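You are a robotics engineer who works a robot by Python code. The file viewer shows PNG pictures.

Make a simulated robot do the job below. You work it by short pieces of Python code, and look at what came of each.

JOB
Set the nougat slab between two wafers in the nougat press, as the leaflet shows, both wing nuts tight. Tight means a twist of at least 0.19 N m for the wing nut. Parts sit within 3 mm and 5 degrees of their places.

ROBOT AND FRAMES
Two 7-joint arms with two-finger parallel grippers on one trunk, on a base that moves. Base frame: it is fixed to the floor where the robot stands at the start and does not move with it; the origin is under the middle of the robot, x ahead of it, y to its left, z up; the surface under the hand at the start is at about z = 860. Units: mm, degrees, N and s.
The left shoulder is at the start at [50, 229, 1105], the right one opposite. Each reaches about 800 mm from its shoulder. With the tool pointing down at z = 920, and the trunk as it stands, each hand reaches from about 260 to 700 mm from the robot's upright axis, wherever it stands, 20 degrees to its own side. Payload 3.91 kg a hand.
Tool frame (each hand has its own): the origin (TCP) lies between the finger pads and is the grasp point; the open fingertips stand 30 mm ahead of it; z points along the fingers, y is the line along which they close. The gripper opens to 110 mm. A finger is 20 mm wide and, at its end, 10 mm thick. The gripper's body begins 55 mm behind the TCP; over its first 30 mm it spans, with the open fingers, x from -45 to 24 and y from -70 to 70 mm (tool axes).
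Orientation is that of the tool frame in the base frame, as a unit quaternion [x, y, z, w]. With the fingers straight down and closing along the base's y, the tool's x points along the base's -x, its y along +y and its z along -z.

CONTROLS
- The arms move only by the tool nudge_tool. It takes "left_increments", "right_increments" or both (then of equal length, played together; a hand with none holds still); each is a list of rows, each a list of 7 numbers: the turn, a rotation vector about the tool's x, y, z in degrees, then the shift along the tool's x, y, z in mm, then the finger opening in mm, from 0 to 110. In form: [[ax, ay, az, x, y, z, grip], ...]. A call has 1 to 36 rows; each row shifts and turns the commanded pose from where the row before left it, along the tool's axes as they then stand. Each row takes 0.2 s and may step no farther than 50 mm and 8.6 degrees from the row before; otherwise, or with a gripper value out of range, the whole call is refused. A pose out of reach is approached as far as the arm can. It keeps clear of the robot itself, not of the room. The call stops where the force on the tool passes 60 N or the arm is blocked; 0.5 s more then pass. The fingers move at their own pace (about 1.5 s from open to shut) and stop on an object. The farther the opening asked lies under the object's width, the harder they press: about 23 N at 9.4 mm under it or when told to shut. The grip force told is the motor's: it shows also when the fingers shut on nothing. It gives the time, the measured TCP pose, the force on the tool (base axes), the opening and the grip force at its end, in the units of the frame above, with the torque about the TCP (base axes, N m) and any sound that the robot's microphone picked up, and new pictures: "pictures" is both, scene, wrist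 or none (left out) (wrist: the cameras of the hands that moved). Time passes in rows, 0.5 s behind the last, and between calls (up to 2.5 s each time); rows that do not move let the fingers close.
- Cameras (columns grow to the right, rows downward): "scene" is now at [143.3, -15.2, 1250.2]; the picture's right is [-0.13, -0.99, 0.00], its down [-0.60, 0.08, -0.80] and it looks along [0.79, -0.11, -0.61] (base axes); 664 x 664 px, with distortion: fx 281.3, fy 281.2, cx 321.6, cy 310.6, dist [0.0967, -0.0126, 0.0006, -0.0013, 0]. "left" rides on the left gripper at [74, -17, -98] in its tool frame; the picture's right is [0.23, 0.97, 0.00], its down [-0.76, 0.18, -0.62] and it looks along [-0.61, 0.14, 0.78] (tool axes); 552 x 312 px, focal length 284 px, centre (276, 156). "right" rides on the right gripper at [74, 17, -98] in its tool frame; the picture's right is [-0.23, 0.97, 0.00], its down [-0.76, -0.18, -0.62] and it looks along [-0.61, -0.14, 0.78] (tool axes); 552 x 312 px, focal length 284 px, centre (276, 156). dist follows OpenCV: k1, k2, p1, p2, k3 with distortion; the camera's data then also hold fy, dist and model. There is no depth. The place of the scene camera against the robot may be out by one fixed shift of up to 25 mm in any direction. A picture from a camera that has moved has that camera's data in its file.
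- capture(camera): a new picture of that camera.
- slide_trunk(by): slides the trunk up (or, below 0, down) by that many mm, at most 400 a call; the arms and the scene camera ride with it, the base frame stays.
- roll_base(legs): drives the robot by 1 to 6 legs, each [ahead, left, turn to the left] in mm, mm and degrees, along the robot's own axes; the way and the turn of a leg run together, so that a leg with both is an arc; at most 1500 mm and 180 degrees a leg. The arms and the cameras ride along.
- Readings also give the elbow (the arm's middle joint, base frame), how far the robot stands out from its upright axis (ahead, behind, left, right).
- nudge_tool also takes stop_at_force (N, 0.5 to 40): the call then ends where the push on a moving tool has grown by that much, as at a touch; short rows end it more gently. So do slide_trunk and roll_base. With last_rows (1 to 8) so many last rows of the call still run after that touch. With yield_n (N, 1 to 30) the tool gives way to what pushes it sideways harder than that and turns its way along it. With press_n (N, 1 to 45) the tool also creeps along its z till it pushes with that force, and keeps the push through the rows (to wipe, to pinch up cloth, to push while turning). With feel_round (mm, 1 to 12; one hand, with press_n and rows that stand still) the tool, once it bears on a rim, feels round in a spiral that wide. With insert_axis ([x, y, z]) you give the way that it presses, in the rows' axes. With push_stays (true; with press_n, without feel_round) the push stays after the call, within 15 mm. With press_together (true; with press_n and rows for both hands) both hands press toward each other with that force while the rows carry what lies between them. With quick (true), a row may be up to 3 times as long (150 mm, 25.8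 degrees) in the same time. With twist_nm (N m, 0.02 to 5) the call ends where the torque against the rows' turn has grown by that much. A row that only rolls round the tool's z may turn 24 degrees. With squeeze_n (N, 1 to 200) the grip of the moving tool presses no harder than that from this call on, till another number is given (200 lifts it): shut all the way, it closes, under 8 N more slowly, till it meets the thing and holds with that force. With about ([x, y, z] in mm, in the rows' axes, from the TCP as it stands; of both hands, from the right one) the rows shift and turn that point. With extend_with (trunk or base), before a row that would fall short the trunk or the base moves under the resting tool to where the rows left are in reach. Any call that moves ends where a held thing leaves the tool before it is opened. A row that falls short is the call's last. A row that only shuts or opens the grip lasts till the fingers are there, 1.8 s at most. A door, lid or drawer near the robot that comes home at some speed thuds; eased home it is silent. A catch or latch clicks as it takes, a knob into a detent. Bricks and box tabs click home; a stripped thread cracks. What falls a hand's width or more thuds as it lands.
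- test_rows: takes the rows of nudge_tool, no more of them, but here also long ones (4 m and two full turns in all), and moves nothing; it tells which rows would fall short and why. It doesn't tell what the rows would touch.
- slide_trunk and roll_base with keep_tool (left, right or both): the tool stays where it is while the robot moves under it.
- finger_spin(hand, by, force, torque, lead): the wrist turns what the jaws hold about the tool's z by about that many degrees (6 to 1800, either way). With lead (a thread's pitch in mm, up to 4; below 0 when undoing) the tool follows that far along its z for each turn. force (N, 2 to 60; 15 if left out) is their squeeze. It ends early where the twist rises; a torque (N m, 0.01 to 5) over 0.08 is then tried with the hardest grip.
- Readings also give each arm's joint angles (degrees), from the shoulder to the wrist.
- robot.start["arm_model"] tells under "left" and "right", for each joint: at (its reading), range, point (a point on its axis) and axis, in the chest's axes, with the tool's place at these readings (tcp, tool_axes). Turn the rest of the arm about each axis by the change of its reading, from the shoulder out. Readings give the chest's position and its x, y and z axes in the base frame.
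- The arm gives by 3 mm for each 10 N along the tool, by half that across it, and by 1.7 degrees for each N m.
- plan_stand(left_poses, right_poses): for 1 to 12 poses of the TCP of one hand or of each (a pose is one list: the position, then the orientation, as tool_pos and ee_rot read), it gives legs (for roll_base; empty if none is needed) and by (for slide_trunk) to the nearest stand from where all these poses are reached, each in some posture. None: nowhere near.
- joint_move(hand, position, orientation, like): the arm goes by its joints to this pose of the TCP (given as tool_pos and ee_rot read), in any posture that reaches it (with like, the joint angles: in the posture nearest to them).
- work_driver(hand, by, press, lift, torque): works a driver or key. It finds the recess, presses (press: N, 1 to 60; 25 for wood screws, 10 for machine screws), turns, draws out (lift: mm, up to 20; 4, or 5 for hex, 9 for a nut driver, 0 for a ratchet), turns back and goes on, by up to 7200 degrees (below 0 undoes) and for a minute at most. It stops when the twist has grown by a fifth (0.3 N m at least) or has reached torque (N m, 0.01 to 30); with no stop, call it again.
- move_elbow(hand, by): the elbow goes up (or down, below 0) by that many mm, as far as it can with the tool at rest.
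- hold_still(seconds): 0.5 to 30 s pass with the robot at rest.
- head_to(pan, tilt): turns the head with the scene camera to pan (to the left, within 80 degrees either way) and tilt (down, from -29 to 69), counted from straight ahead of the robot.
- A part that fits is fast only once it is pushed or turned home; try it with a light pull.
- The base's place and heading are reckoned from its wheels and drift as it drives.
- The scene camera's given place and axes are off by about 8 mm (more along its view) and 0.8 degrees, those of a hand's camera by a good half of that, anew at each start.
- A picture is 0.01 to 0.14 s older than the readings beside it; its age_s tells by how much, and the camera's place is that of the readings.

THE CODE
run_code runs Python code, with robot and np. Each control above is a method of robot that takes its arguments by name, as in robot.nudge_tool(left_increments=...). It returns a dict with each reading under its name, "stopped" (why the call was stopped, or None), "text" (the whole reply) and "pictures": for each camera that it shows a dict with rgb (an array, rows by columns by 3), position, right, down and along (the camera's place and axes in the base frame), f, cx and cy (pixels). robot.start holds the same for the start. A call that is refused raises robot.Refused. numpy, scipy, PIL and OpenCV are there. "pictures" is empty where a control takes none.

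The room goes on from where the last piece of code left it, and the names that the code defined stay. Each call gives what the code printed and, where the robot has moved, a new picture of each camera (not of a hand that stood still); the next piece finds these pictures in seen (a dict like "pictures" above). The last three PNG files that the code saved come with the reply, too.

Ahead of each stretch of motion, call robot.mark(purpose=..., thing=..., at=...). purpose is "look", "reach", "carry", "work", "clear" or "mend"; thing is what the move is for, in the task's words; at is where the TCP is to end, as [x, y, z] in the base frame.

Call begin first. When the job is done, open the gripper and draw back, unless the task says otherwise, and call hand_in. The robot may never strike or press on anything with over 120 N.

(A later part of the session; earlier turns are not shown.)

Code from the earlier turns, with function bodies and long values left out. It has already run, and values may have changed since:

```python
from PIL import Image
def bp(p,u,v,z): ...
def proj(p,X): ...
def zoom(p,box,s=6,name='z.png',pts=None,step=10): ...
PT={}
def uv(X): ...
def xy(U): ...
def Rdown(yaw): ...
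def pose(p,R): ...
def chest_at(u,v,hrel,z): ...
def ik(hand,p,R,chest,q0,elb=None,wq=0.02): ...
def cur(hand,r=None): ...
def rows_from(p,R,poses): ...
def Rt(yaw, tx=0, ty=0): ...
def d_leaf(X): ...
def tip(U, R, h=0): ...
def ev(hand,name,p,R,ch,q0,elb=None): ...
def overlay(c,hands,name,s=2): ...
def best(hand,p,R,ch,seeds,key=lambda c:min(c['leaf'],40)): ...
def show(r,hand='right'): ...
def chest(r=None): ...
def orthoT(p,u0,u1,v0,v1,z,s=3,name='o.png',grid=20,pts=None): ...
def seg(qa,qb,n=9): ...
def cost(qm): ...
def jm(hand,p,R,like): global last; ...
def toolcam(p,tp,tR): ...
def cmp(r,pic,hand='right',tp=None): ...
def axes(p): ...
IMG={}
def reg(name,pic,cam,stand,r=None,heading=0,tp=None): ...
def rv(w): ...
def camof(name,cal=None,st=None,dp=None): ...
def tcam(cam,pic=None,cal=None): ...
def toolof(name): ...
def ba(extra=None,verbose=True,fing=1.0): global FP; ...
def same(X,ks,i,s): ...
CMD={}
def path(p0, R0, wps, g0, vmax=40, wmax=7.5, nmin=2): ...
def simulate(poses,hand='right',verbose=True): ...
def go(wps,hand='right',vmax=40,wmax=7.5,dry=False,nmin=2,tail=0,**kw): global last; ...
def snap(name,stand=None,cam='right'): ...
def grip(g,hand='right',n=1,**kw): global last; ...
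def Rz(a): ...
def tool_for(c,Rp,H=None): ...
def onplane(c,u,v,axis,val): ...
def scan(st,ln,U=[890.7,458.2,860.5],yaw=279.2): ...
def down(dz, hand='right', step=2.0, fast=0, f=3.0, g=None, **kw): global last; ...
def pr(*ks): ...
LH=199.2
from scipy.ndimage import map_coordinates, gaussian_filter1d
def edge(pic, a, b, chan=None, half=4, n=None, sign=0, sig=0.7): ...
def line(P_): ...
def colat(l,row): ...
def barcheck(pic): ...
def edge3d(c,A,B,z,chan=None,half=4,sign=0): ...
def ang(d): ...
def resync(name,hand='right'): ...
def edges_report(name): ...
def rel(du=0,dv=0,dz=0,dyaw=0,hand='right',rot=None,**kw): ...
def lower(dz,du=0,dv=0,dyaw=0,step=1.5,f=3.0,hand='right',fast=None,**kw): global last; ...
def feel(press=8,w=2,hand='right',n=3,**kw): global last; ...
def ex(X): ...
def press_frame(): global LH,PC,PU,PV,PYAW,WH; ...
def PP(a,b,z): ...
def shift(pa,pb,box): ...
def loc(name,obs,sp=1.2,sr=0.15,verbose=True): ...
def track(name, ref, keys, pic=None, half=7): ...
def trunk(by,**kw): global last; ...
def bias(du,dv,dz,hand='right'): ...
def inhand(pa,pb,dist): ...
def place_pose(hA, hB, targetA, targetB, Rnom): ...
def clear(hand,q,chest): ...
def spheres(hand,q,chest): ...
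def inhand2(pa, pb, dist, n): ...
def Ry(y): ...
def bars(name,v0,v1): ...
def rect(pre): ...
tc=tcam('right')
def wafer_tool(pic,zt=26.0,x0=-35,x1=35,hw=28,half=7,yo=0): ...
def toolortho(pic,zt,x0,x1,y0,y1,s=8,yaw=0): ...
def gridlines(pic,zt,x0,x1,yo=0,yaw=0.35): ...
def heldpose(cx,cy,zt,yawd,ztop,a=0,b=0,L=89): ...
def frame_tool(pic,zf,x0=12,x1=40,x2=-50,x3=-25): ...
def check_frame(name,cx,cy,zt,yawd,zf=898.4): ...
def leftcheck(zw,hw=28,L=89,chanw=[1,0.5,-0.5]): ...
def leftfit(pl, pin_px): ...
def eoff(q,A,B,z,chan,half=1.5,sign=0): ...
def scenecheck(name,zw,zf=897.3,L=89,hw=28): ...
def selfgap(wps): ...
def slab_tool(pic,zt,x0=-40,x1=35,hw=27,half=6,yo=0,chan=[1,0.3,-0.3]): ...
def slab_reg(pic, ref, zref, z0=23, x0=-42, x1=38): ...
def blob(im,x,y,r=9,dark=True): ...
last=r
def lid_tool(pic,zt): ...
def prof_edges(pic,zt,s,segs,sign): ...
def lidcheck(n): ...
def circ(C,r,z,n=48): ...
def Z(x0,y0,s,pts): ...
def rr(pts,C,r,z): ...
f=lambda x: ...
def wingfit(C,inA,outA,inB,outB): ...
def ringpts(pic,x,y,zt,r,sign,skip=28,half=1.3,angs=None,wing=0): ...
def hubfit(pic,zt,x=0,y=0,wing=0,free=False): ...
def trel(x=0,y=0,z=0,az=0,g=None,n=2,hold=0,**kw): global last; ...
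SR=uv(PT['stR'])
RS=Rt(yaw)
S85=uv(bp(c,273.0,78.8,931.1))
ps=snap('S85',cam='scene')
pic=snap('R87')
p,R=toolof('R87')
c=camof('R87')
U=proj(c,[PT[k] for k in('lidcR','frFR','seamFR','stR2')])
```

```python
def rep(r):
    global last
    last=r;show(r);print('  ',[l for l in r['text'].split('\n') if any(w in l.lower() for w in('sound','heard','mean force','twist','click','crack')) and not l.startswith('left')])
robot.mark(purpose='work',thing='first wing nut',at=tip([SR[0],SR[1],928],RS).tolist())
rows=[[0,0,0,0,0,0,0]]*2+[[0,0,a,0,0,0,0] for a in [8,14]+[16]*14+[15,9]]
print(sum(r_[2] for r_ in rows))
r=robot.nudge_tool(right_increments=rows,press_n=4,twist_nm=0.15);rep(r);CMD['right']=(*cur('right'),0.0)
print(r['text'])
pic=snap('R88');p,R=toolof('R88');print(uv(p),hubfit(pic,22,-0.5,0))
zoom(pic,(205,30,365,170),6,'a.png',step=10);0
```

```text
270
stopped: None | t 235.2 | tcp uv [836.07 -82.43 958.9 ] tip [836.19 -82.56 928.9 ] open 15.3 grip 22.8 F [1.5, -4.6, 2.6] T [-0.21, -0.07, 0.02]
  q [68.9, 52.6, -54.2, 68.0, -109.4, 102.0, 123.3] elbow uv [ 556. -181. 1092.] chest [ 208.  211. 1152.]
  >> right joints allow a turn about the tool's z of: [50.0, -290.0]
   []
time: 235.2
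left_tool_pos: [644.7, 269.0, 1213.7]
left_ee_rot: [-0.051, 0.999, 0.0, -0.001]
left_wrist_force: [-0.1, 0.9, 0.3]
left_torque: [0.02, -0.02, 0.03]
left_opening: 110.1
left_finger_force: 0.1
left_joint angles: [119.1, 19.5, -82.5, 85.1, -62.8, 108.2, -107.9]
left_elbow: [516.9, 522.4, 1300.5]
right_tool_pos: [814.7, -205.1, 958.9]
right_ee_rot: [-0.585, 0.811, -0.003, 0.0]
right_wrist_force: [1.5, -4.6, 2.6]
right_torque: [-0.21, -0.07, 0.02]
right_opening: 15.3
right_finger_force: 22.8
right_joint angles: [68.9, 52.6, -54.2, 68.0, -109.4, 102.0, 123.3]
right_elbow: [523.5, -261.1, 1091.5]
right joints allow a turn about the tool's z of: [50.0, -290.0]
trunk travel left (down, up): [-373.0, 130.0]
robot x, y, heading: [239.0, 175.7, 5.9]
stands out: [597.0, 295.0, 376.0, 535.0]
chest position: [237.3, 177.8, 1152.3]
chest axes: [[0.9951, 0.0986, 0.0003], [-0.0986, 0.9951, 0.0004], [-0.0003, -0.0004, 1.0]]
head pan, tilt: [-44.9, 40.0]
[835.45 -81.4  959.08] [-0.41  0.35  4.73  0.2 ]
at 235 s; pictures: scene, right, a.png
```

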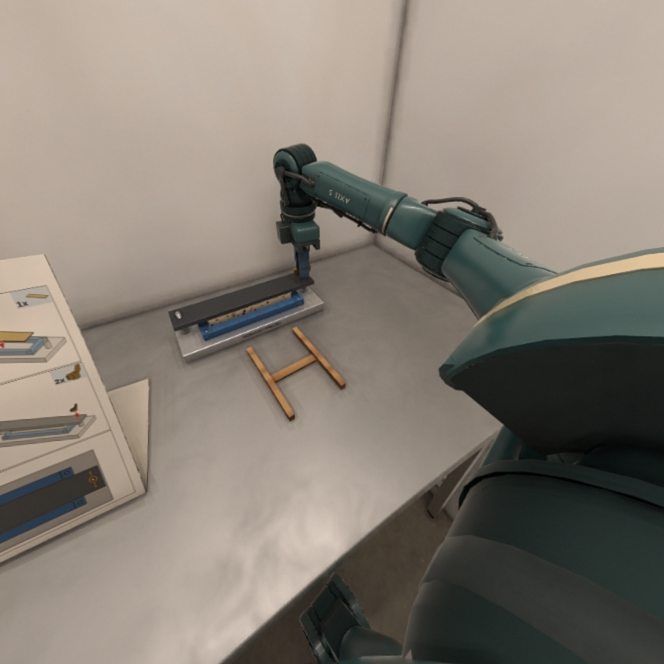

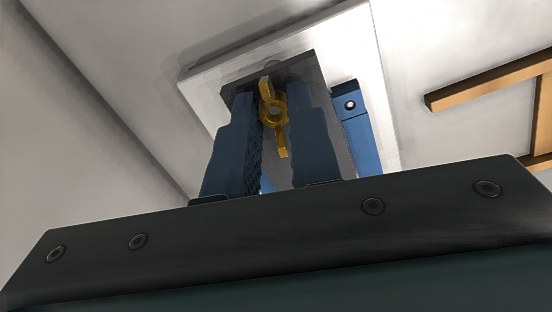

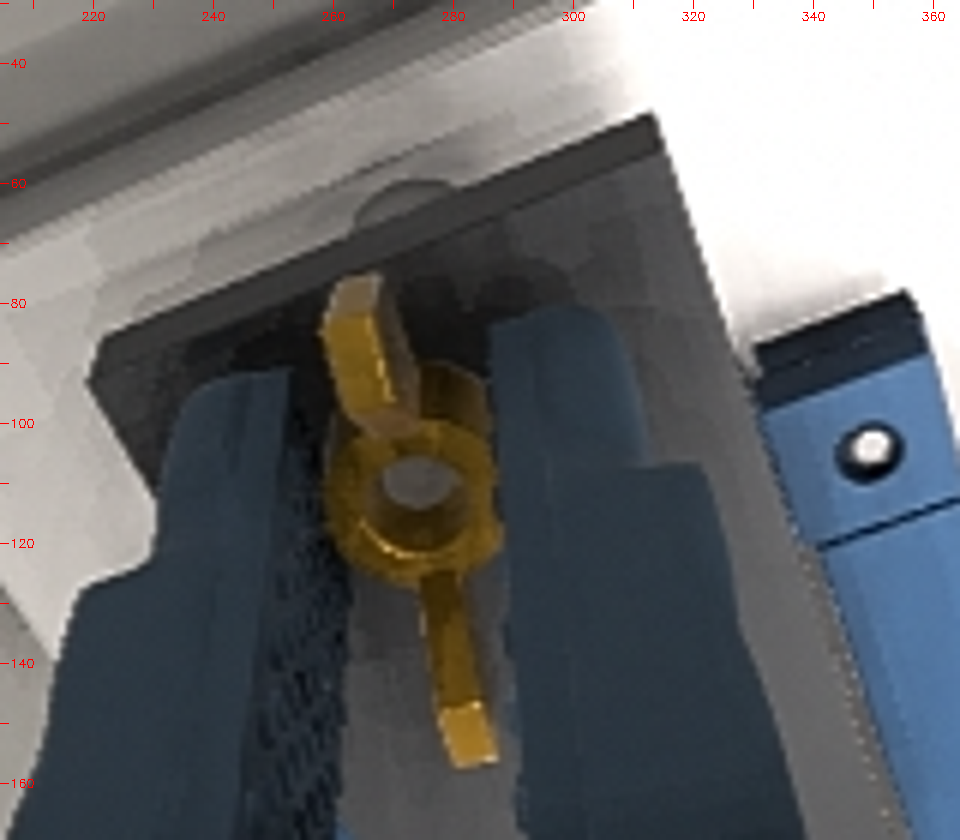

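```python
def turnrows(total,vmax=24,dz=0,g=0,sh=(0,0,0)):
    n=int(np.ceil(abs(total)/vmax))
    while True:
        w=np.minimum(1,np.minimum(np.arange(n)+1,np.arange(n)[::-1]+1)/2.0);a=w/w.sum()*abs(total)
        if a.max()<=vmax+1e-9: break
        n+=1
    return [[0,0,float(np.sign(total)*x),0,0,float(dz*x/abs(total)),float(g)] for x in a]
def cycle(fwd=180,back=180,vf=23.5,dz=None,tw=0.12,shift=(0,0,0),op=50):
    p,R,g=CMD['right'];dz=1.25*fwd/360 if dz is None else dz
    rows=[[0,0,0,0,0,0,float(op)]]+turnrows(-back,23.5,g=op)
    s=R.inv().apply(xy(shift))
    if np.any(shift): rows[1][3:6]=s.tolist();rows[1][2]=max(rows[1][2],-8.4);rows.insert(2,[0,0,float(-back-sum(r_[2] for r_ in rows)),0,0,0,float(op)])
    rows+=[[0,0,0,0,0,0,0.]]+turnrows(fwd,vf,dz=0)
    return rows
print(np.round(cycle(145),1).tolist())
p,R,g=CMD['right']
try: print(robot.test_rows(right_increments=turnrows(145,23.5,dz=0.5))['text'])
except Exception as e: print(e)
r=grip(50,n=1)
pic=snap('R89');p,R=toolof('R89');print(uv(p),hubfit(pic,22,-0.5,0));zoom(pic,(205,30,365,170),6,'a.png',step=10);0
```

```text
[[0.0, 0.0, 0.0, 0.0, 0.0, 0.0, 50.0], [0.0, 0.0, -11.2, 0.0, 0.0, 0.0, 50.0], [0.0, 0.0, -22.5, 0.0, 0.0, 0.0, 50.0], [0.0, 0.0, -22.5, 0.0, 0.0, 0.0, 50.0], [0.0, 0.0, -22.5, 0.0, 0.0, 0.0, 50.0], [0.0, 0.0, -22.5, 0.0, 0.0, 0.0, 50.0], [0.0, 0.0, -22.5, 0.0, 0.0, 0.0, 50.0], [0.0, 0.0, -22.5, 0.0, 0.0, 0.0, 50.0], [0.0, 0.0, -22.5, 0.0, 0.0, 0.0, 50.0], [0.0, 0.0, -11.2, 0.0, 0.0, 0.0, 50.0], [0.0, 0.0, 0.0, 0.0, 0.0, 0.0, 0.0], [0.0, 0.0, 10.4, 0.0, 0.0, 0.0, 0.0], [0.0, 0.0, 20.7, 0.0, 0.0, 0.0, 0.0], [0.0, 0.0, 20.7, 0.0, 0.0, 0.0, 0.0], [0.0, 0.0, 20.7, 0.0, 0.0, 0.0, 0.0], [0.0, 0.0, 20.7, 0.0, 0.0, 0.0, 0.0], [0.0, 0.0, 20.7, 0.0, 0.0, 0.0, 0.0], [0.0, 0.0, 20.7, 0.0, 0.0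, 0.0, 0.0], [0.0, 0.0, 10.4, 0.0, 0.0, 0.0, 0.0]]
right hand would fall short: row 4, 5, 6, 7, 8 (row 4: joint 6, 7 at its end (1 is at the shoulder); short by 2.0 mm and 14.0 degrees; another posture of the arm reaches the last pose; with extend_with the robot looks for a place from which the rows are in reach)
stopped: None | t 236.4 | tcp uv [836.19 -81.9  959.  ] tip [836.32 -82.03 929.  ] open 50.0 grip 0.0 F [-0.3, -0.4, -0.7] T [0.0, 0.01, -0.01]
  q [69.0, 52.7, -54.2, 68.1, -109.4, 102.0, 123.3] elbow uv [ 556. -181. 1092.] chest [ 209.  211. 1152.]
  >> right joints allow a turn about the tool's z of: [50.0, -290.0]
[835.59 -80.88 959.22] [-0.17  0.25  4.37  0.09]
at 236 s; pictures: scene, right, a.png
```

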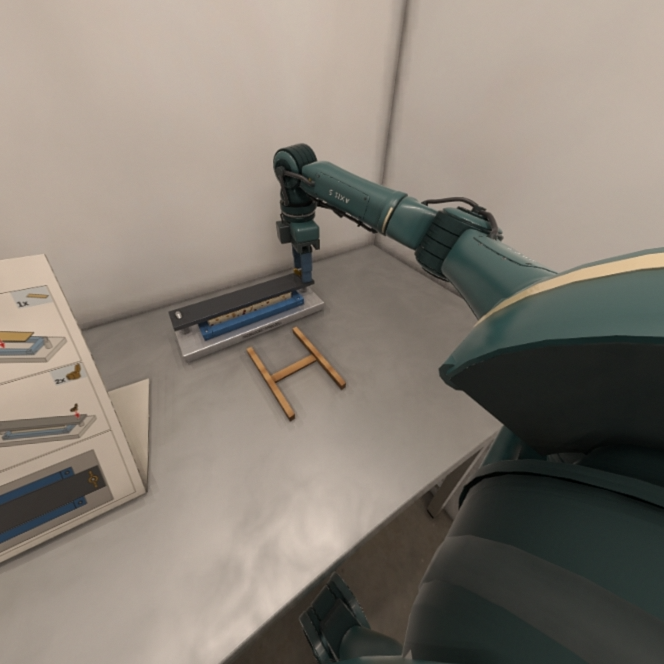

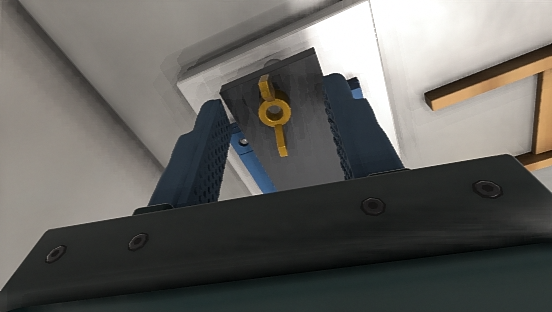

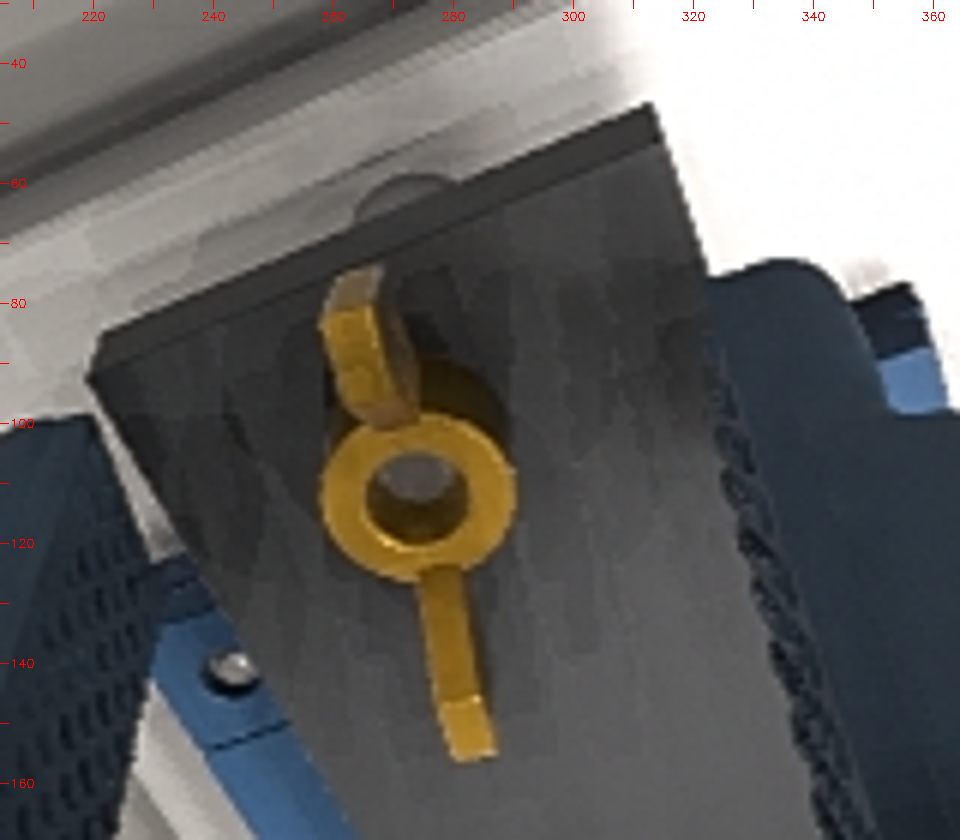

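```python
def lead_rows(total,vmax,dz):
    # pure rolls in the middle; the small first and last rows carry the thread's lead
    e=min(8.0,vmax*0.6);n=int(np.ceil((total-2*e)/vmax));m=(total-2*e)/n
    return [[0,0,e,0,0,dz/2,0.]]+[[0,0,m,0,0,0,0.]]*n+[[0,0,e,0,0,dz/2,0.]]
TURN=[270.]
def half(fwd=180,back=180,vf=23.5,tw=0.12,pitch=1.25,sh=(0,0,0),op=50,opened=True,end_open=True):
    p,R,g=CMD['right'];s=R.inv().apply(xy(sh))
    rows=[] if opened else [[0,0,0,0,0,0,float(op)]]
    if back:
        n=int(np.ceil((back-16)/23.5));rows+=[[0,0,-8,*s.tolist(),float(op)]]+[[0,0,-(back-16)/n,0,0,0,float(op)]]*n+[[0,0,-8,0,0,0,float(op)]]
    rows+=[[0,0,0,0,0,0,0.]]+lead_rows(fwd,vf,pitch*fwd/360)
    if end_open: rows+=[[0,0,0,0,0,0,float(op)]]
    q0=last['right_joint angles'][6];y0=yawof(cur('right')[1])
    r=robot.nudge_tool(right_increments=rows,twist_nm=tw);rep(r);CMD['right']=(*cur('right'),float(op) if end_open and not r['stopped'] else 0.)
    d=(y0+back-yawof(cur('right')[1]))%360;TURN.append(d);print('  turned',round(d),'total',round(sum(TURN)),'yaw',round(yawof(cur('right')[1]),1));return r
def yawof(R):
    x=uv(R.apply([1,0,0]));return (np.degrees(np.arctan2(x[1],x[0]))+180)%360
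r=half(145)
pic=snap('R90');p,R=toolof('R90');print(uv(p),hubfit(pic,22,-0.2,0.2));zoom(pic,(205,30,365,170),6,'a.png',step=10);0
```

```text
stopped: None | t 241.7 | tcp uv [835.7  -78.64 955.8 ] tip [835.7  -78.77 925.8 ] open 50.0 grip 0.2 F [0.6, 0.1, 0.1] T [0.0, 0.02, -0.01]
  q [69.9, 52.8, -56.4, 68.1, -108.1, 101.3, 88.9] elbow uv [ 556. -183. 1092.] chest [ 209.  211. 1152.]
  >> right joints allow a turn about the tool's z of: [80.0, -260.0]
   []
  turned 145 total 415 yaw 115.2
[834.9  -77.92 955.62] [1.76 0.33 4.47 0.09]
at 242 s; pictures: scene, right, a.png
```

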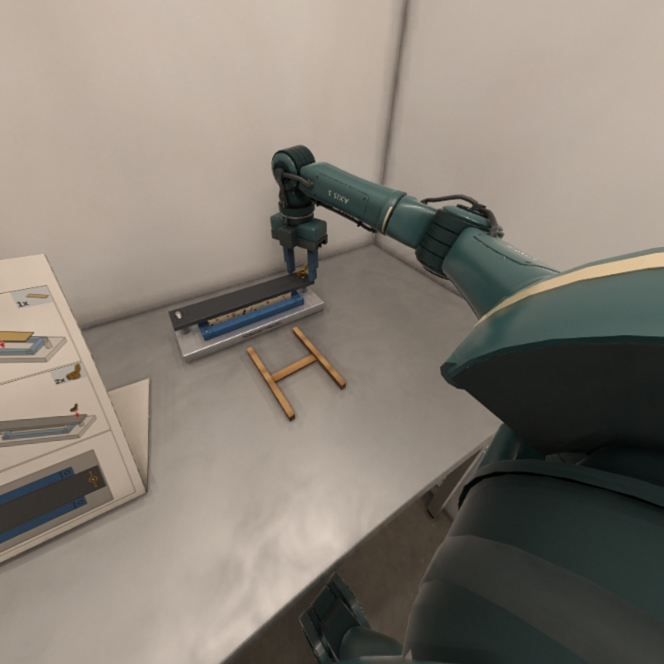

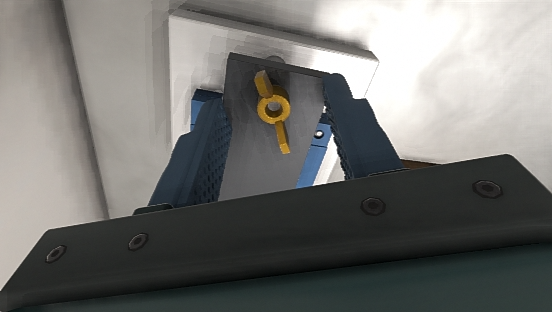

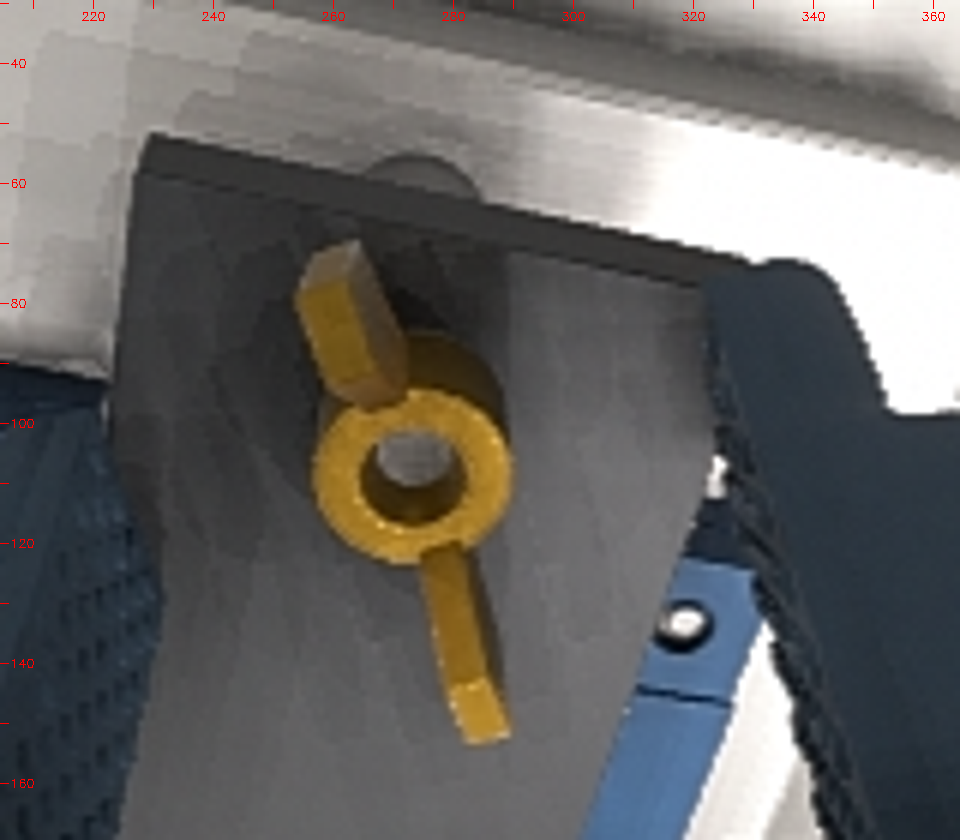

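```python
def presscheck(n):
    ps=snap(n,cam='scene');c=camof(n);o=[]
    for A,B,z,ch in[((-47.1,-90),(-47.1,90),897.3,[0,0.5,1]),((-64,-130),(-64,-50),882.3,None),((-64,50),(-64,130),882.3,None),((-55,150.5),(-30,150.5),882.3,None)]:
        e=eoff(c,A,B,z,ch,half=1.5);o.append(float(e[1] if A[1]==B[1] else e[0]))
    return o
def presscheck0(n):
    c=camof(n);o=[]
    for A,B,z,ch in[((-47.1,-90),(-47.1,90),897.3,[0,0.5,1]),((-64,-130),(-64,-50),882.3,None),((-64,50),(-64,130),882.3,None),((-55,150.5),(-30,150.5),882.3,None)]:
        e=eoff(c,A,B,z,ch,half=1.5);o.append(float(e[1] if A[1]==B[1] else e[0]))
    return o
print(presscheck0('S85'),presscheck('S90'))
def windback(back=180,sh=(0,0,0),op=50):
    p,R,g=CMD['right'];s=R.inv().apply(xy(sh));n=int(np.ceil((back-16)/23.5))
    rows=[[0,0,-8,*s.tolist(),float(op)]]+[[0,0,-(back-16)/n,0,0,0,float(op)]]*n+[[0,0,-8,0,0,0,float(op)]]
    r=robot.nudge_tool(right_increments=rows);rep(r);CMD['right']=(*cur('right'),float(op));return r
def nutlook(n,zh):
    pic=snap(n);p,R=toolof(n);zt=p[2]-zh;h=hubfit(pic,zt,0,0);h=hubfit(pic,zt,h[0],h[1]);off=uv(R.apply([h[0],h[1],0]))
    print(n,'tcp',uv(p),'zt',zt.round(1),'hub',h,'nut-tool uv',off[:2],'nut',uv(p+R.apply([h[0],h[1],zt])));return pic,off
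pic,off=nutlook('R90',936.5)
windback(180,sh=(1.0,-2.4,1.0))
pic,off=nutlook('R91',936.5);zoom(pic,(205,30,365,170),6,'a.png',step=10);0
```

```text
[-47.82, -67.9, -67.58, 149.4] [-47.93, -68.01, -67.61, 149.56]
R90 tcp [834.9  -77.92 955.62] zt 19.1 hub [3.34 0.71 4.35 0.08] nut-tool uv [ 0.78 -3.32] nut [835.66 -81.33 936.52]
stopped: None | t 243.9 | tcp uv [835.4  -82.02 957.8 ] tip [835.48 -82.13 927.8 ] open 50.0 grip 0.1 F [0.8, -0.1, 0.1] T [0.02, 0.02, -0.02]
  q [75.5, 54.7, -66.3, 67.9, -102.7, 97.6, -90.6] elbow uv [ 558. -188. 1115.] chest [ 209.  211. 1152.]
  >> right joints allow a turn about the tool's z of: [260.0, -80.0]
   []
R91 tcp [835.31 -81.08 957.74] zt 21.2 hub [0.76 0.31 4.26 0.1 ] nut-tool uv [-0.05  0.82] nut [835.35 -80.37 936.5 ]
at 244 s; pictures: scene, right, a.png
```

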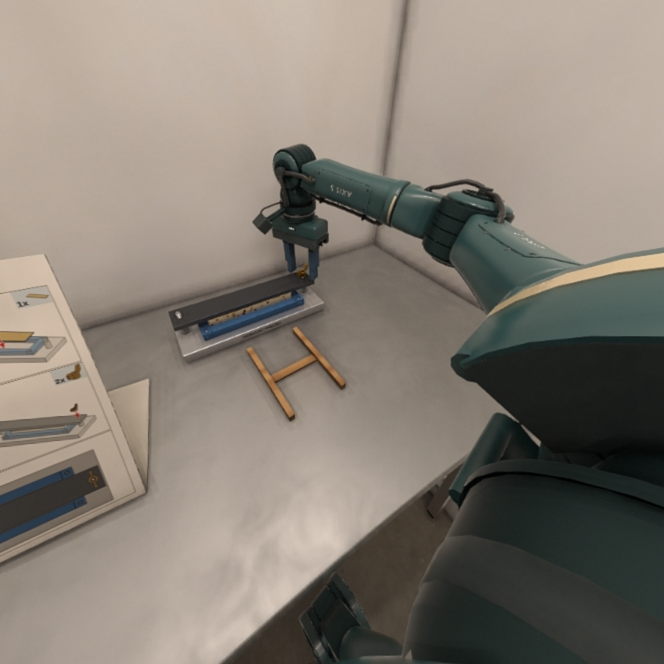

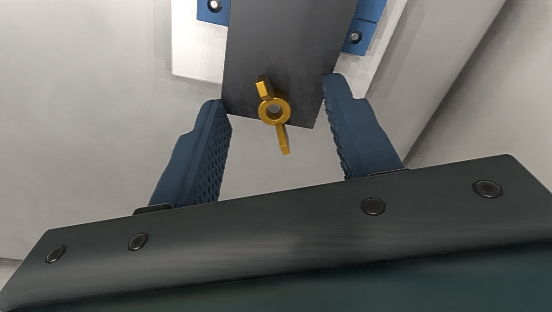

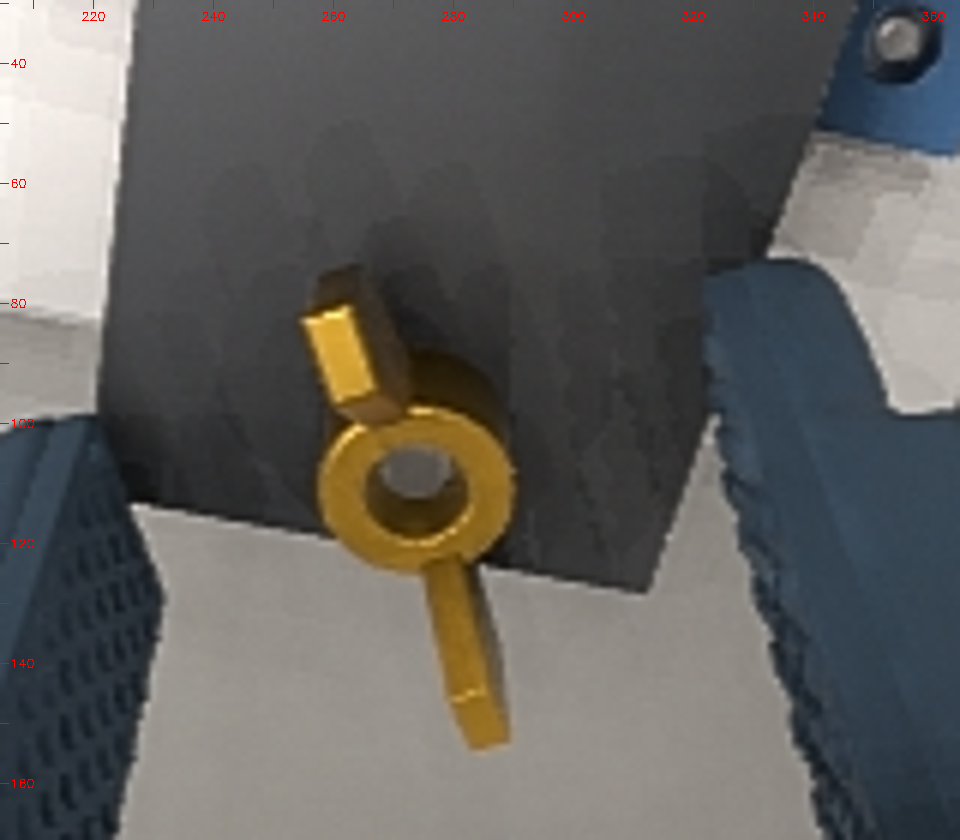

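```python
def forward(fwd=180,vf=23.5,tw=0.12,pitch=1.25,shut=True):
    rows=([[0,0,0,0,0,0,0.]] if shut else [])+lead_rows(fwd,vf,pitch*fwd/360);y0=yawof(cur('right')[1])
    r=robot.nudge_tool(right_increments=rows,twist_nm=tw);rep(r);CMD['right']=(*cur('right'),0.)
    d=(y0-yawof(cur('right')[1])+20)%360-20;TURN.append(d);print('  turned',round(d),'total',round(sum(TURN)),'yaw',round(yawof(cur('right')[1]),1));return r
r=forward(180)
pic,off=nutlook('R92',935.1);zoom(pic,(205,30,365,170),6,'a.png',step=10);0
```

```text
stopped: None | t 247.0 | tcp uv [835.97 -80.42 957.3 ] tip [836.13 -80.37 927.3 ] open 15.1 grip 22.8 F [2.4, 2.6, 1.6] T [0.05, 0.02, 0.01]
  q [69.7, 53.1, -55.9, 68.0, -108.0, 101.0, 88.7] elbow uv [ 557. -182. 1094.] chest [ 209.  212. 1152.]
  >> right joints allow a turn about the tool's z of: [80.0, -260.0]
   []
  turned 180 total 595 yaw 114.9
R92 tcp [834.9  -80.1  957.43] zt 22.3 hub [ 0.04 -0.02  4.43  0.18] nut-tool uv [ 0.04 -0.03] nut [835.01 -80.09 935.1 ]
at 247 s; pictures: scene, right, a.png
```

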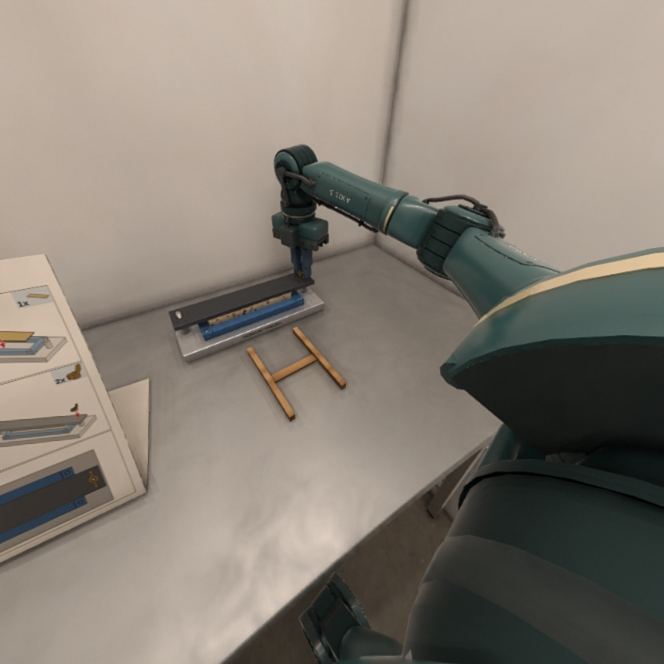

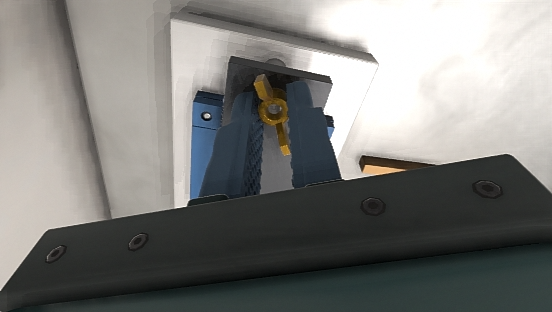

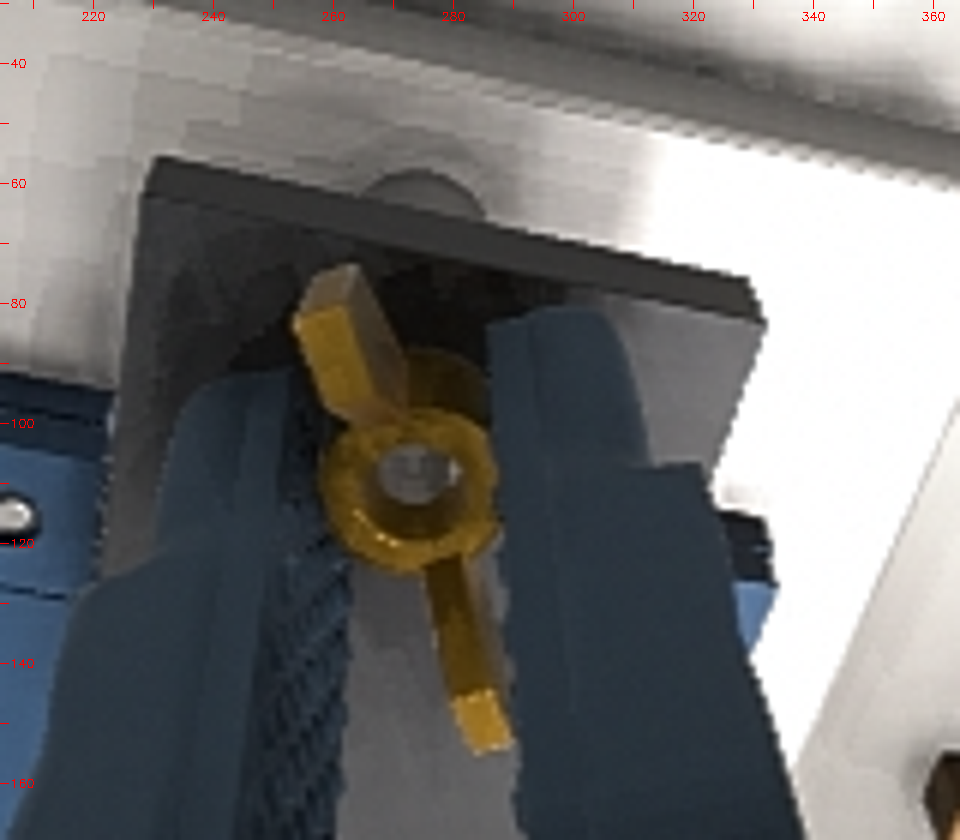

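```python
def wingang(pic,zt,cx,cy):
    im=pic['rgb'].astype(float);Y=(im[...,0]-im[...,2])/(im[...,0]+im[...,2]+10);best=[]
    A=np.arange(-60,60,0.5)
    for a in A:
        d=np.array([np.cos(np.radians(a)),np.sin(np.radians(a))]);n_=np.array([-d[1],d[0]])
        P_=[[*(np.array([cx,cy])+d*r+n_*t),zt-10] for r in(-15,-16.5,-18,-19) for t in(-1.8,-0.9,0,0.9,1.8)]
        U=proj(tc,P_);best.append(map_coordinates(Y,[U[:,1],U[:,0]],order=1).mean())
    best=gaussian_filter1d(np.array(best),4);return A[np.argmax(best)]
for n_,zt in(('R84',22),('R89',22),('R90',19.8),('R92',22.3)):
    h=hubfit(IMG[n_]['pic'],zt,0 if n_!='R90' else 3,0);print(n_,wingang(IMG[n_]['pic'],zt,h[0],h[1]))
ZH=935.1;wa=wingang(IMG['R92']['pic'],22.3,0,0);strip=[]
for i in range(3):
    back=180-wa+0
    r=half(fwd=back,back=back,opened=False,end_open=False);ZH-=0.625
    n_='R93_%d'%i;pic,off=nutlook(n_,ZH);p,R=toolof(n_);h=hubfit(pic,p[2]-ZH,0,0);wa=wingang(pic,p[2]-ZH,h[0],h[1]);print('wing',wa)
    strip.append(zoom(pic,(245,65,305,165),6,None,step=10))
    F=np.array(r['right_wrist_force'])
    if r['stopped'] or np.linalg.norm(F)>9 or abs(wa)>15: break
Image.fromarray(np.hstack(strip)).save('a.png')
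```

```text
R84 -1.0
R89 -1.5
R90 -6.0
R92 -7.0
stopped: None | t 253.2 | tcp uv [835.69 -80.56 956.8 ] tip [835.58 -80.64 926.8 ] open 15.2 grip 23.3 F [-2.4, 2.9, -0.4] T [0.06, 0.02, 0.03]
  q [69.8, 52.6, -55.8, 67.3, -108.3, 101.5, 88.6] elbow uv [ 561. -182. 1097.] chest [ 208.  212. 1152.]
  >> right joints allow a turn about the tool's z of: [80.0, -260.0]
   []
  turned 187 total 783 yaw 114.8
R93_0 tcp [835.64 -79.93 956.72] zt 22.2 hub [0.22 0.   4.46 0.11] nut-tool uv [ 0.09 -0.2 ] nut [835.63 -80.19 934.48]
wing 0.5
stopped: None | t 259.0 | tcp uv [836.35 -80.97 954.8 ] tip [836.28 -80.86 924.8 ] open 15.2 grip 22.9 F [-3.0, 3.5, -0.6] T [0.09, -0.02, 0.0]
  q [69.5, 52.7, -55.6, 67.3, -108.2, 101.3, 88.5] elbow uv [ 561. -181. 1095.] chest [ 209.  212. 1152.]
  >> right joints allow a turn about the tool's z of: [80.0, -260.0]
   []
  turned 180 total 962 yaw 114.8
R93_1 tcp [835.76 -80.23 955.1 ] zt 21.2 hub [0.83 0.23 4.54 0.13] nut-tool uv [ 0.14 -0.85] nut [835.81 -81.   933.85]
wing 0.0
stopped: None | t 265.2 | tcp uv [835.49 -81.3  954.6 ] tip [835.55 -81.33 924.6 ] open 15.2 grip 22.7 F [-0.4, 3.5, -0.4] T [0.1, 0.07, 0.03]
  q [69.2, 52.9, -55.5, 68.0, -108.4, 101.1, 88.8] elbow uv [ 559. -182. 1091.] chest [ 209.  211. 1152.]
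  >> right joints allow a turn about the tool's z of: [80.0, -260.0]
   []
  turned 180 total 1142 yaw 114.9
R93_2 tcp [835.15 -80.5  954.56] zt 21.3 hub [0.47 0.05 4.49 0.08] nut-tool uv [ 0.15 -0.45] nut [835.32 -80.97 933.23]
wing 0.5
at 265 s; pictures: scene, a.png
```

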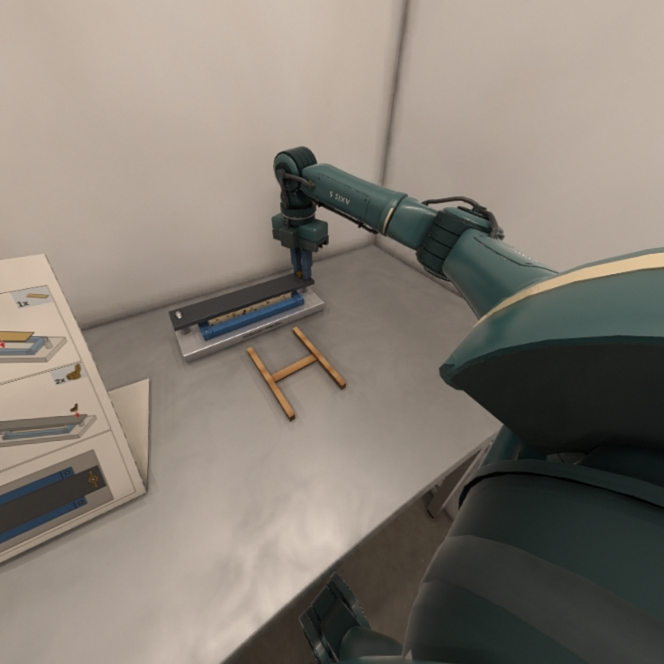

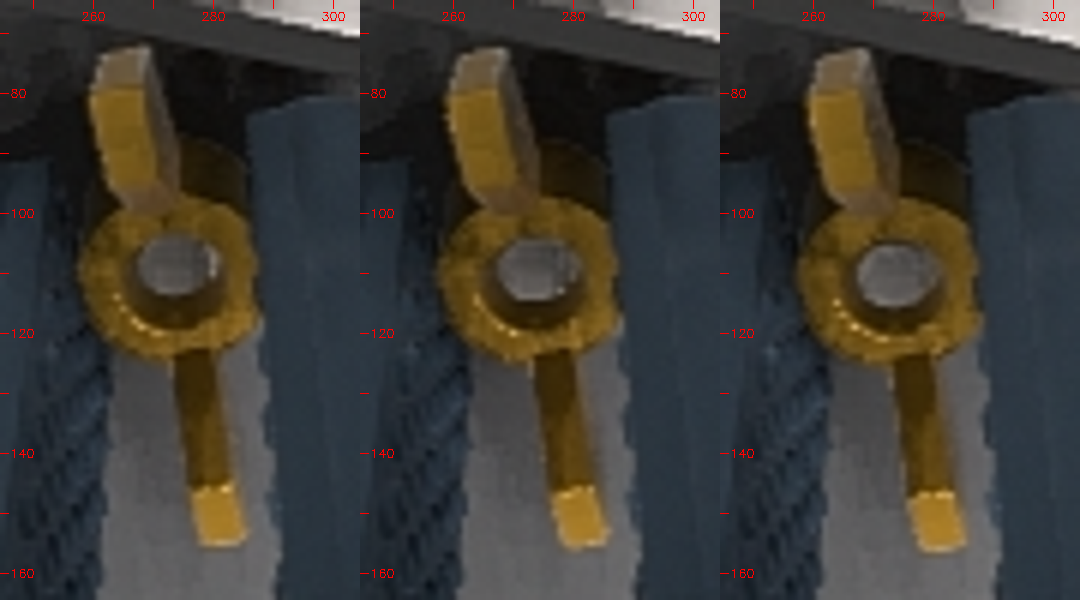

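```python
strip=[]
for i in range(3):
    back=180-wa
    r=half(fwd=back,back=back,vf=20 if i<1 else 14,opened=False,end_open=False,pitch=0.8,tw=0.12);ZH-=0.625*TURN[-1]/180
    n_='R94_%d'%i;pic,off=nutlook(n_,ZH);p,R=toolof(n_);h=hubfit(pic,p[2]-ZH,0,0);wa=wingang(pic,p[2]-ZH,h[0],h[1]);print('wing',wa)
    strip.append(zoom(pic,(245,65,305,165),6,None,step=10))
    F=np.array(r['right_wrist_force'])
    if r['stopped'] or np.linalg.norm(F)>9 or abs(wa)>15 or p[2]<952.3: break
Image.fromarray(np.hstack(strip)).save('a.png')
```

```text
stopped: None | t 271.4 | tcp uv [835.61 -81.38 954.2 ] tip [835.56 -81.22 924.2 ] open 15.2 grip 22.9 F [-1.9, 3.5, -0.1] T [0.04, 0.02, 0.01]
  q [69.1, 52.9, -55.4, 67.7, -108.3, 101.1, 88.4] elbow uv [ 557. -182. 1090.] chest [ 209.  211. 1152.]
  >> right joints allow a turn about the tool's z of: [80.0, -260.0]
   []
  turned 179 total 1321 yaw 114.9
R94_0 tcp [835.22 -80.8  954.32] zt 21.7 hub [0.26 0.18 4.55 0.12] nut-tool uv [-0.05 -0.31] nut [835.13 -81.02 932.6 ]
wing 0.0
stopped: stopped in row 23 (right hand): the torque grew by the amount asked; the commanded pose is now the measured one | t 278.1 | tcp uv [836.38 -81.17 954.3 ] tip [836.49 -81.24 924.3 ] open 14.1 grip 23.0 F [-0.3, 0.1, 0.9] T [0.01, -0.02, -0.08]
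  q [70.5, 53.3, -57.9, 67.7, -107.2, 100.1, 50.8] elbow uv [ 559. -184. 1095.] chest [ 209.  211. 1152.]
  >> right joints allow a turn about the tool's z of: [120.0, -220.0]
  >> stopped in row 23 (right hand): the torque grew by the amount asked; the commanded pose is now the measured one
   []
  turned 142 total 1463 yaw 153.0
R94_1 tcp [835.66 -81.16 954.02] zt 21.9 hub [-0.51  0.19  4.75  0.12] nut-tool uv [-0.54  0.06] nut [835.19 -81.17 932.11]
wing 21.5
at 278 s; pictures: scene, right, a.png
```

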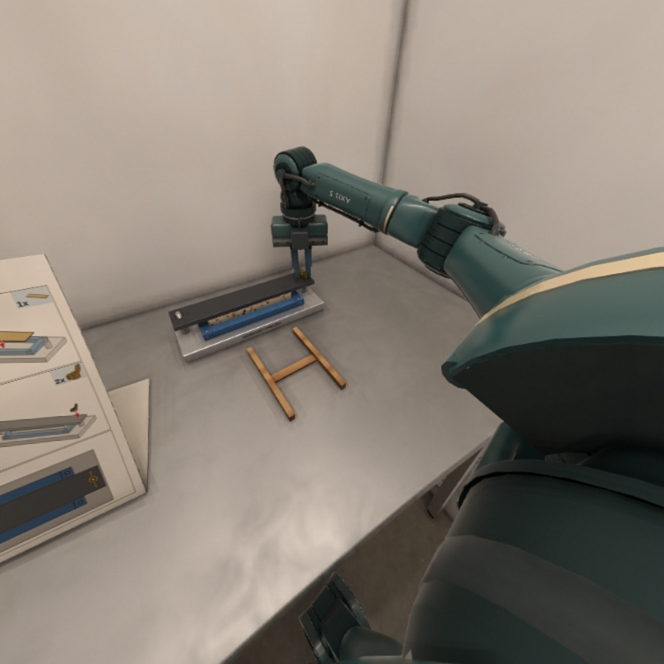

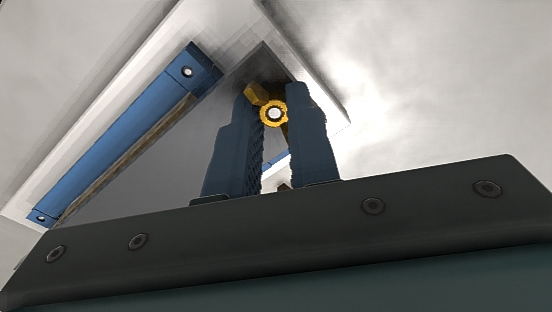

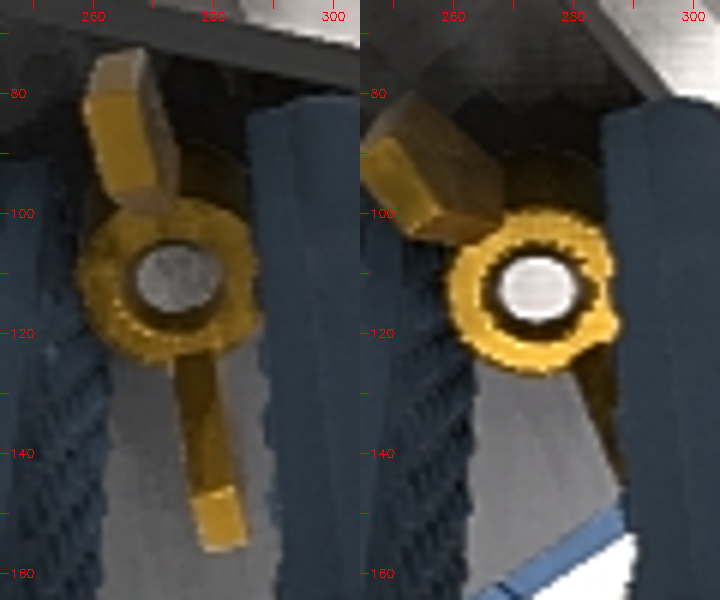

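```python
def tighten(deg,step=2.0,tw=0.2,hold=0):
    n=int(np.ceil(deg/step));y0=yawof(cur('right')[1])
    r=robot.nudge_tool(right_increments=[[0,0,deg/n,0,0,0,0.]]*n+[[0,0,0,0,0,0,0.]]*hold,twist_nm=tw);rep(r);CMD['right']=(*cur('right'),0.)
    print('  turned',round((y0-yawof(cur('right')[1])+20)%360-20,1),'yaw',round(yawof(cur('right')[1]),1));return r
r=tighten(30,2.0,0.22)
pic=snap('R95');zoom(pic,(225,55,325,165),8,'a.png',step=10);print(robot.capture(camera='right').keys())
```

```text
stopped: stopped in row 15 (right hand): the torque grew by the amount asked; the commanded pose is now the measured one | t 284.1 | tcp uv [836.43 -81.46 954.2 ] tip [836.46 -81.54 924.2 ] open 14.1 grip 23.1 F [0.6, -0.2, -0.2] T [-0.01, 0.0, -0.06]
  q [69.6, 52.9, -56.1, 67.6, -108.3, 100.9, 78.4] elbow uv [ 555. -183. 1096.] chest [ 209.  211. 1152.]
  >> right joints allow a turn about the tool's z of: [90.0, -250.0]
  >> stopped in row 15 (right hand): the torque grew by the amount asked; the commanded pose is now the measured one
   []
  turned 27.9 yaw 125.1
dict_keys(['stopped', 'text', 'taken', 'pictures'])
at 284 s; pictures: scene, right, a.png
```

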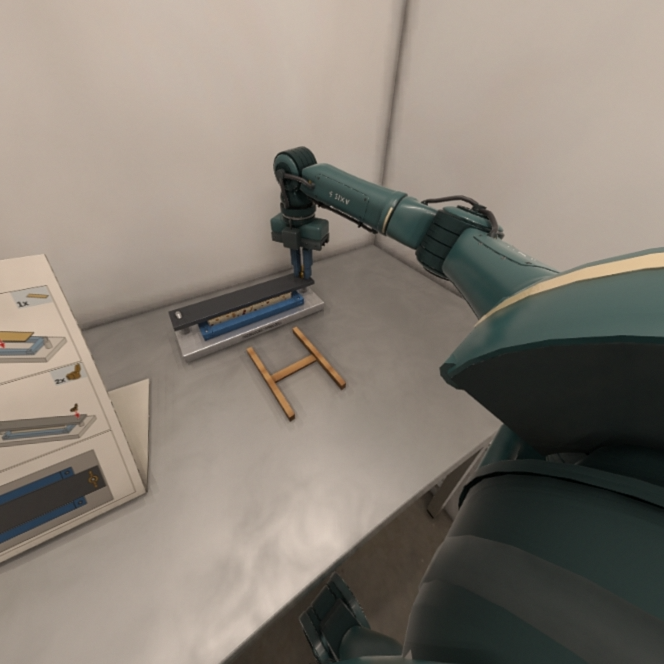

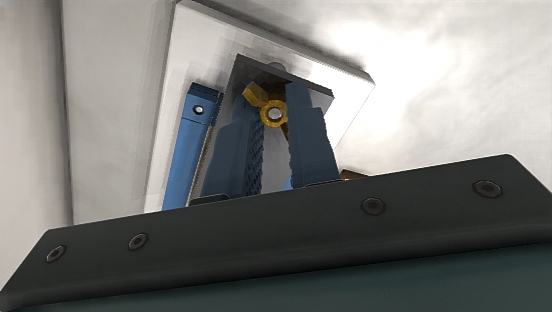

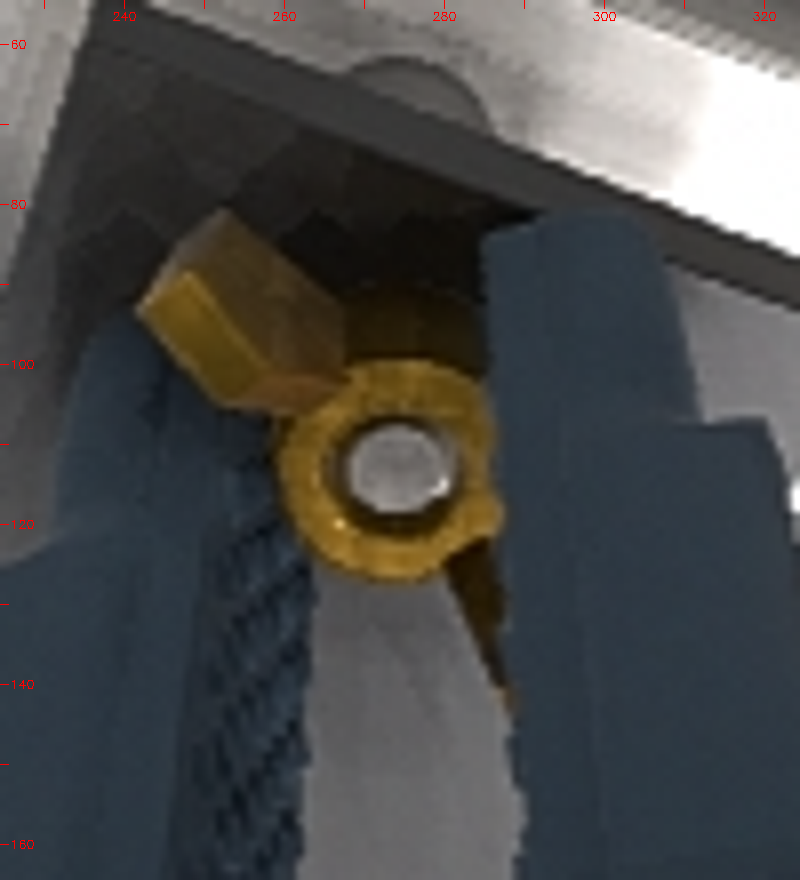

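```python
r=tighten(8,2.0,0.40,hold=2)
print(r['text'])
```

```text
stopped: None | t 286.2 | tcp uv [836.19 -81.2  954.2 ] tip [836.19 -81.33 924.2 ] open 14.2 grip 23.2 F [-0.2, 0.4, 0.0] T [0.02, 0.01, 0.14]
  q [69.3, 52.7, -55.7, 67.6, -108.6, 101.1, 85.8] elbow uv [ 560. -181. 1093.] chest [ 209.  211. 1152.]
  >> right joints allow a turn about the tool's z of: [90.0, -260.0]
   ['right_mean force: [0.55, 0.13, 0.14]']
  turned 7.4 yaw 117.6
time: 286.2
left_tool_pos: [645.0, 269.3, 1213.5]
left_ee_rot: [-0.051, 0.999, -0.001, -0.001]
left_wrist_force: [-0.2, 0.4, 0.1]
left_mean force: [-0.14, -0.48, -0.12]
left_torque: [-0.04, 0.02, 0.0]
left_opening: 110.1
left_finger_force: 0.1
left_joint angles: [119.1, 19.5, -82.5, 85.1, -62.8, 108.2, -107.9]
left_elbow: [516.9, 522.4, 1300.5]
right_tool_pos: [815.0, -203.9, 954.2]
right_ee_rot: [0.815, -0.58, 0.001, 0.002]
right_wrist_force: [-0.2, 0.4, 0.0]
right_mean force: [0.55, 0.13, 0.14]
right_torque: [0.02, 0.01, 0.14]
right_opening: 14.2
right_finger_force: 23.2
right_joint angles: [69.3, 52.7, -55.7, 67.6, -108.6, 101.1, 85.8]
right_elbow: [527.3, -261.4, 1092.8]
right joints allow a turn about the tool's z of: [90.0, -260.0]
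trunk travel left (down, up): [-373.0, 130.0]
robot x, y, heading: [239.0, 175.7, 5.9]
stands out: [597.0, 295.0, 377.0, 538.0]
chest position: [237.6, 178.2, 1152.3]
chest axes: [[0.9951, 0.0986, 0.0], [-0.0986, 0.9951, 0.0], [0.0, 0.0, 1.0]]
head pan, tilt: [-44.9, 39.9]
at 286 s; pictures: scene, right
```

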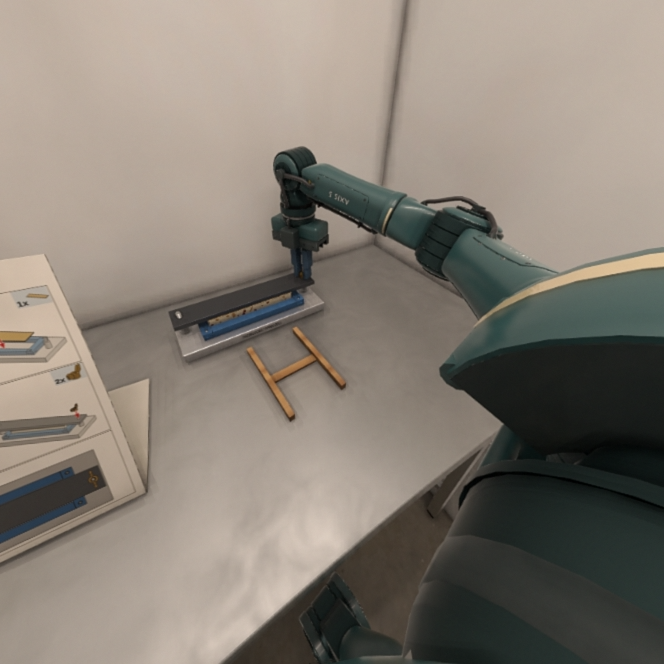

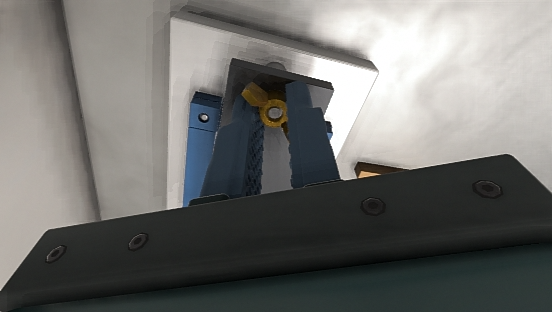

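```python
TQ=[];strip=[]
for i in range(5):
    r=tighten(8,2.0,0.30);t=r['right_torque'][2];TQ.append(t)
    pic=snap('R96_%d'%i);strip.append(zoom(pic,(232,70,302,150),4,None,step=10))
    if r['stopped'] or t>=0.26 or r['right_opening']>17: break
print(TQ);Image.fromarray(np.hstack(strip)).save('a.png')
```

```text
stopped: None | t 287.6 | tcp uv [836.19 -81.2  954.2 ] tip [836.18 -81.33 924.2 ] open 14.2 grip 22.3 F [0.0, -0.8, 2.1] T [0.02, 0.05, 0.26]
  q [69.1, 52.6, -55.2, 67.5, -109.0, 101.4, 93.4] elbow uv [ 557. -180. 1092.] chest [ 209.  211. 1152.]
  >> right joints allow a turn about the tool's z of: [80.0, -260.0]
   []
  turned 7.8 yaw 109.9
[0.26]
at 288 s; pictures: scene, right, a.png
```

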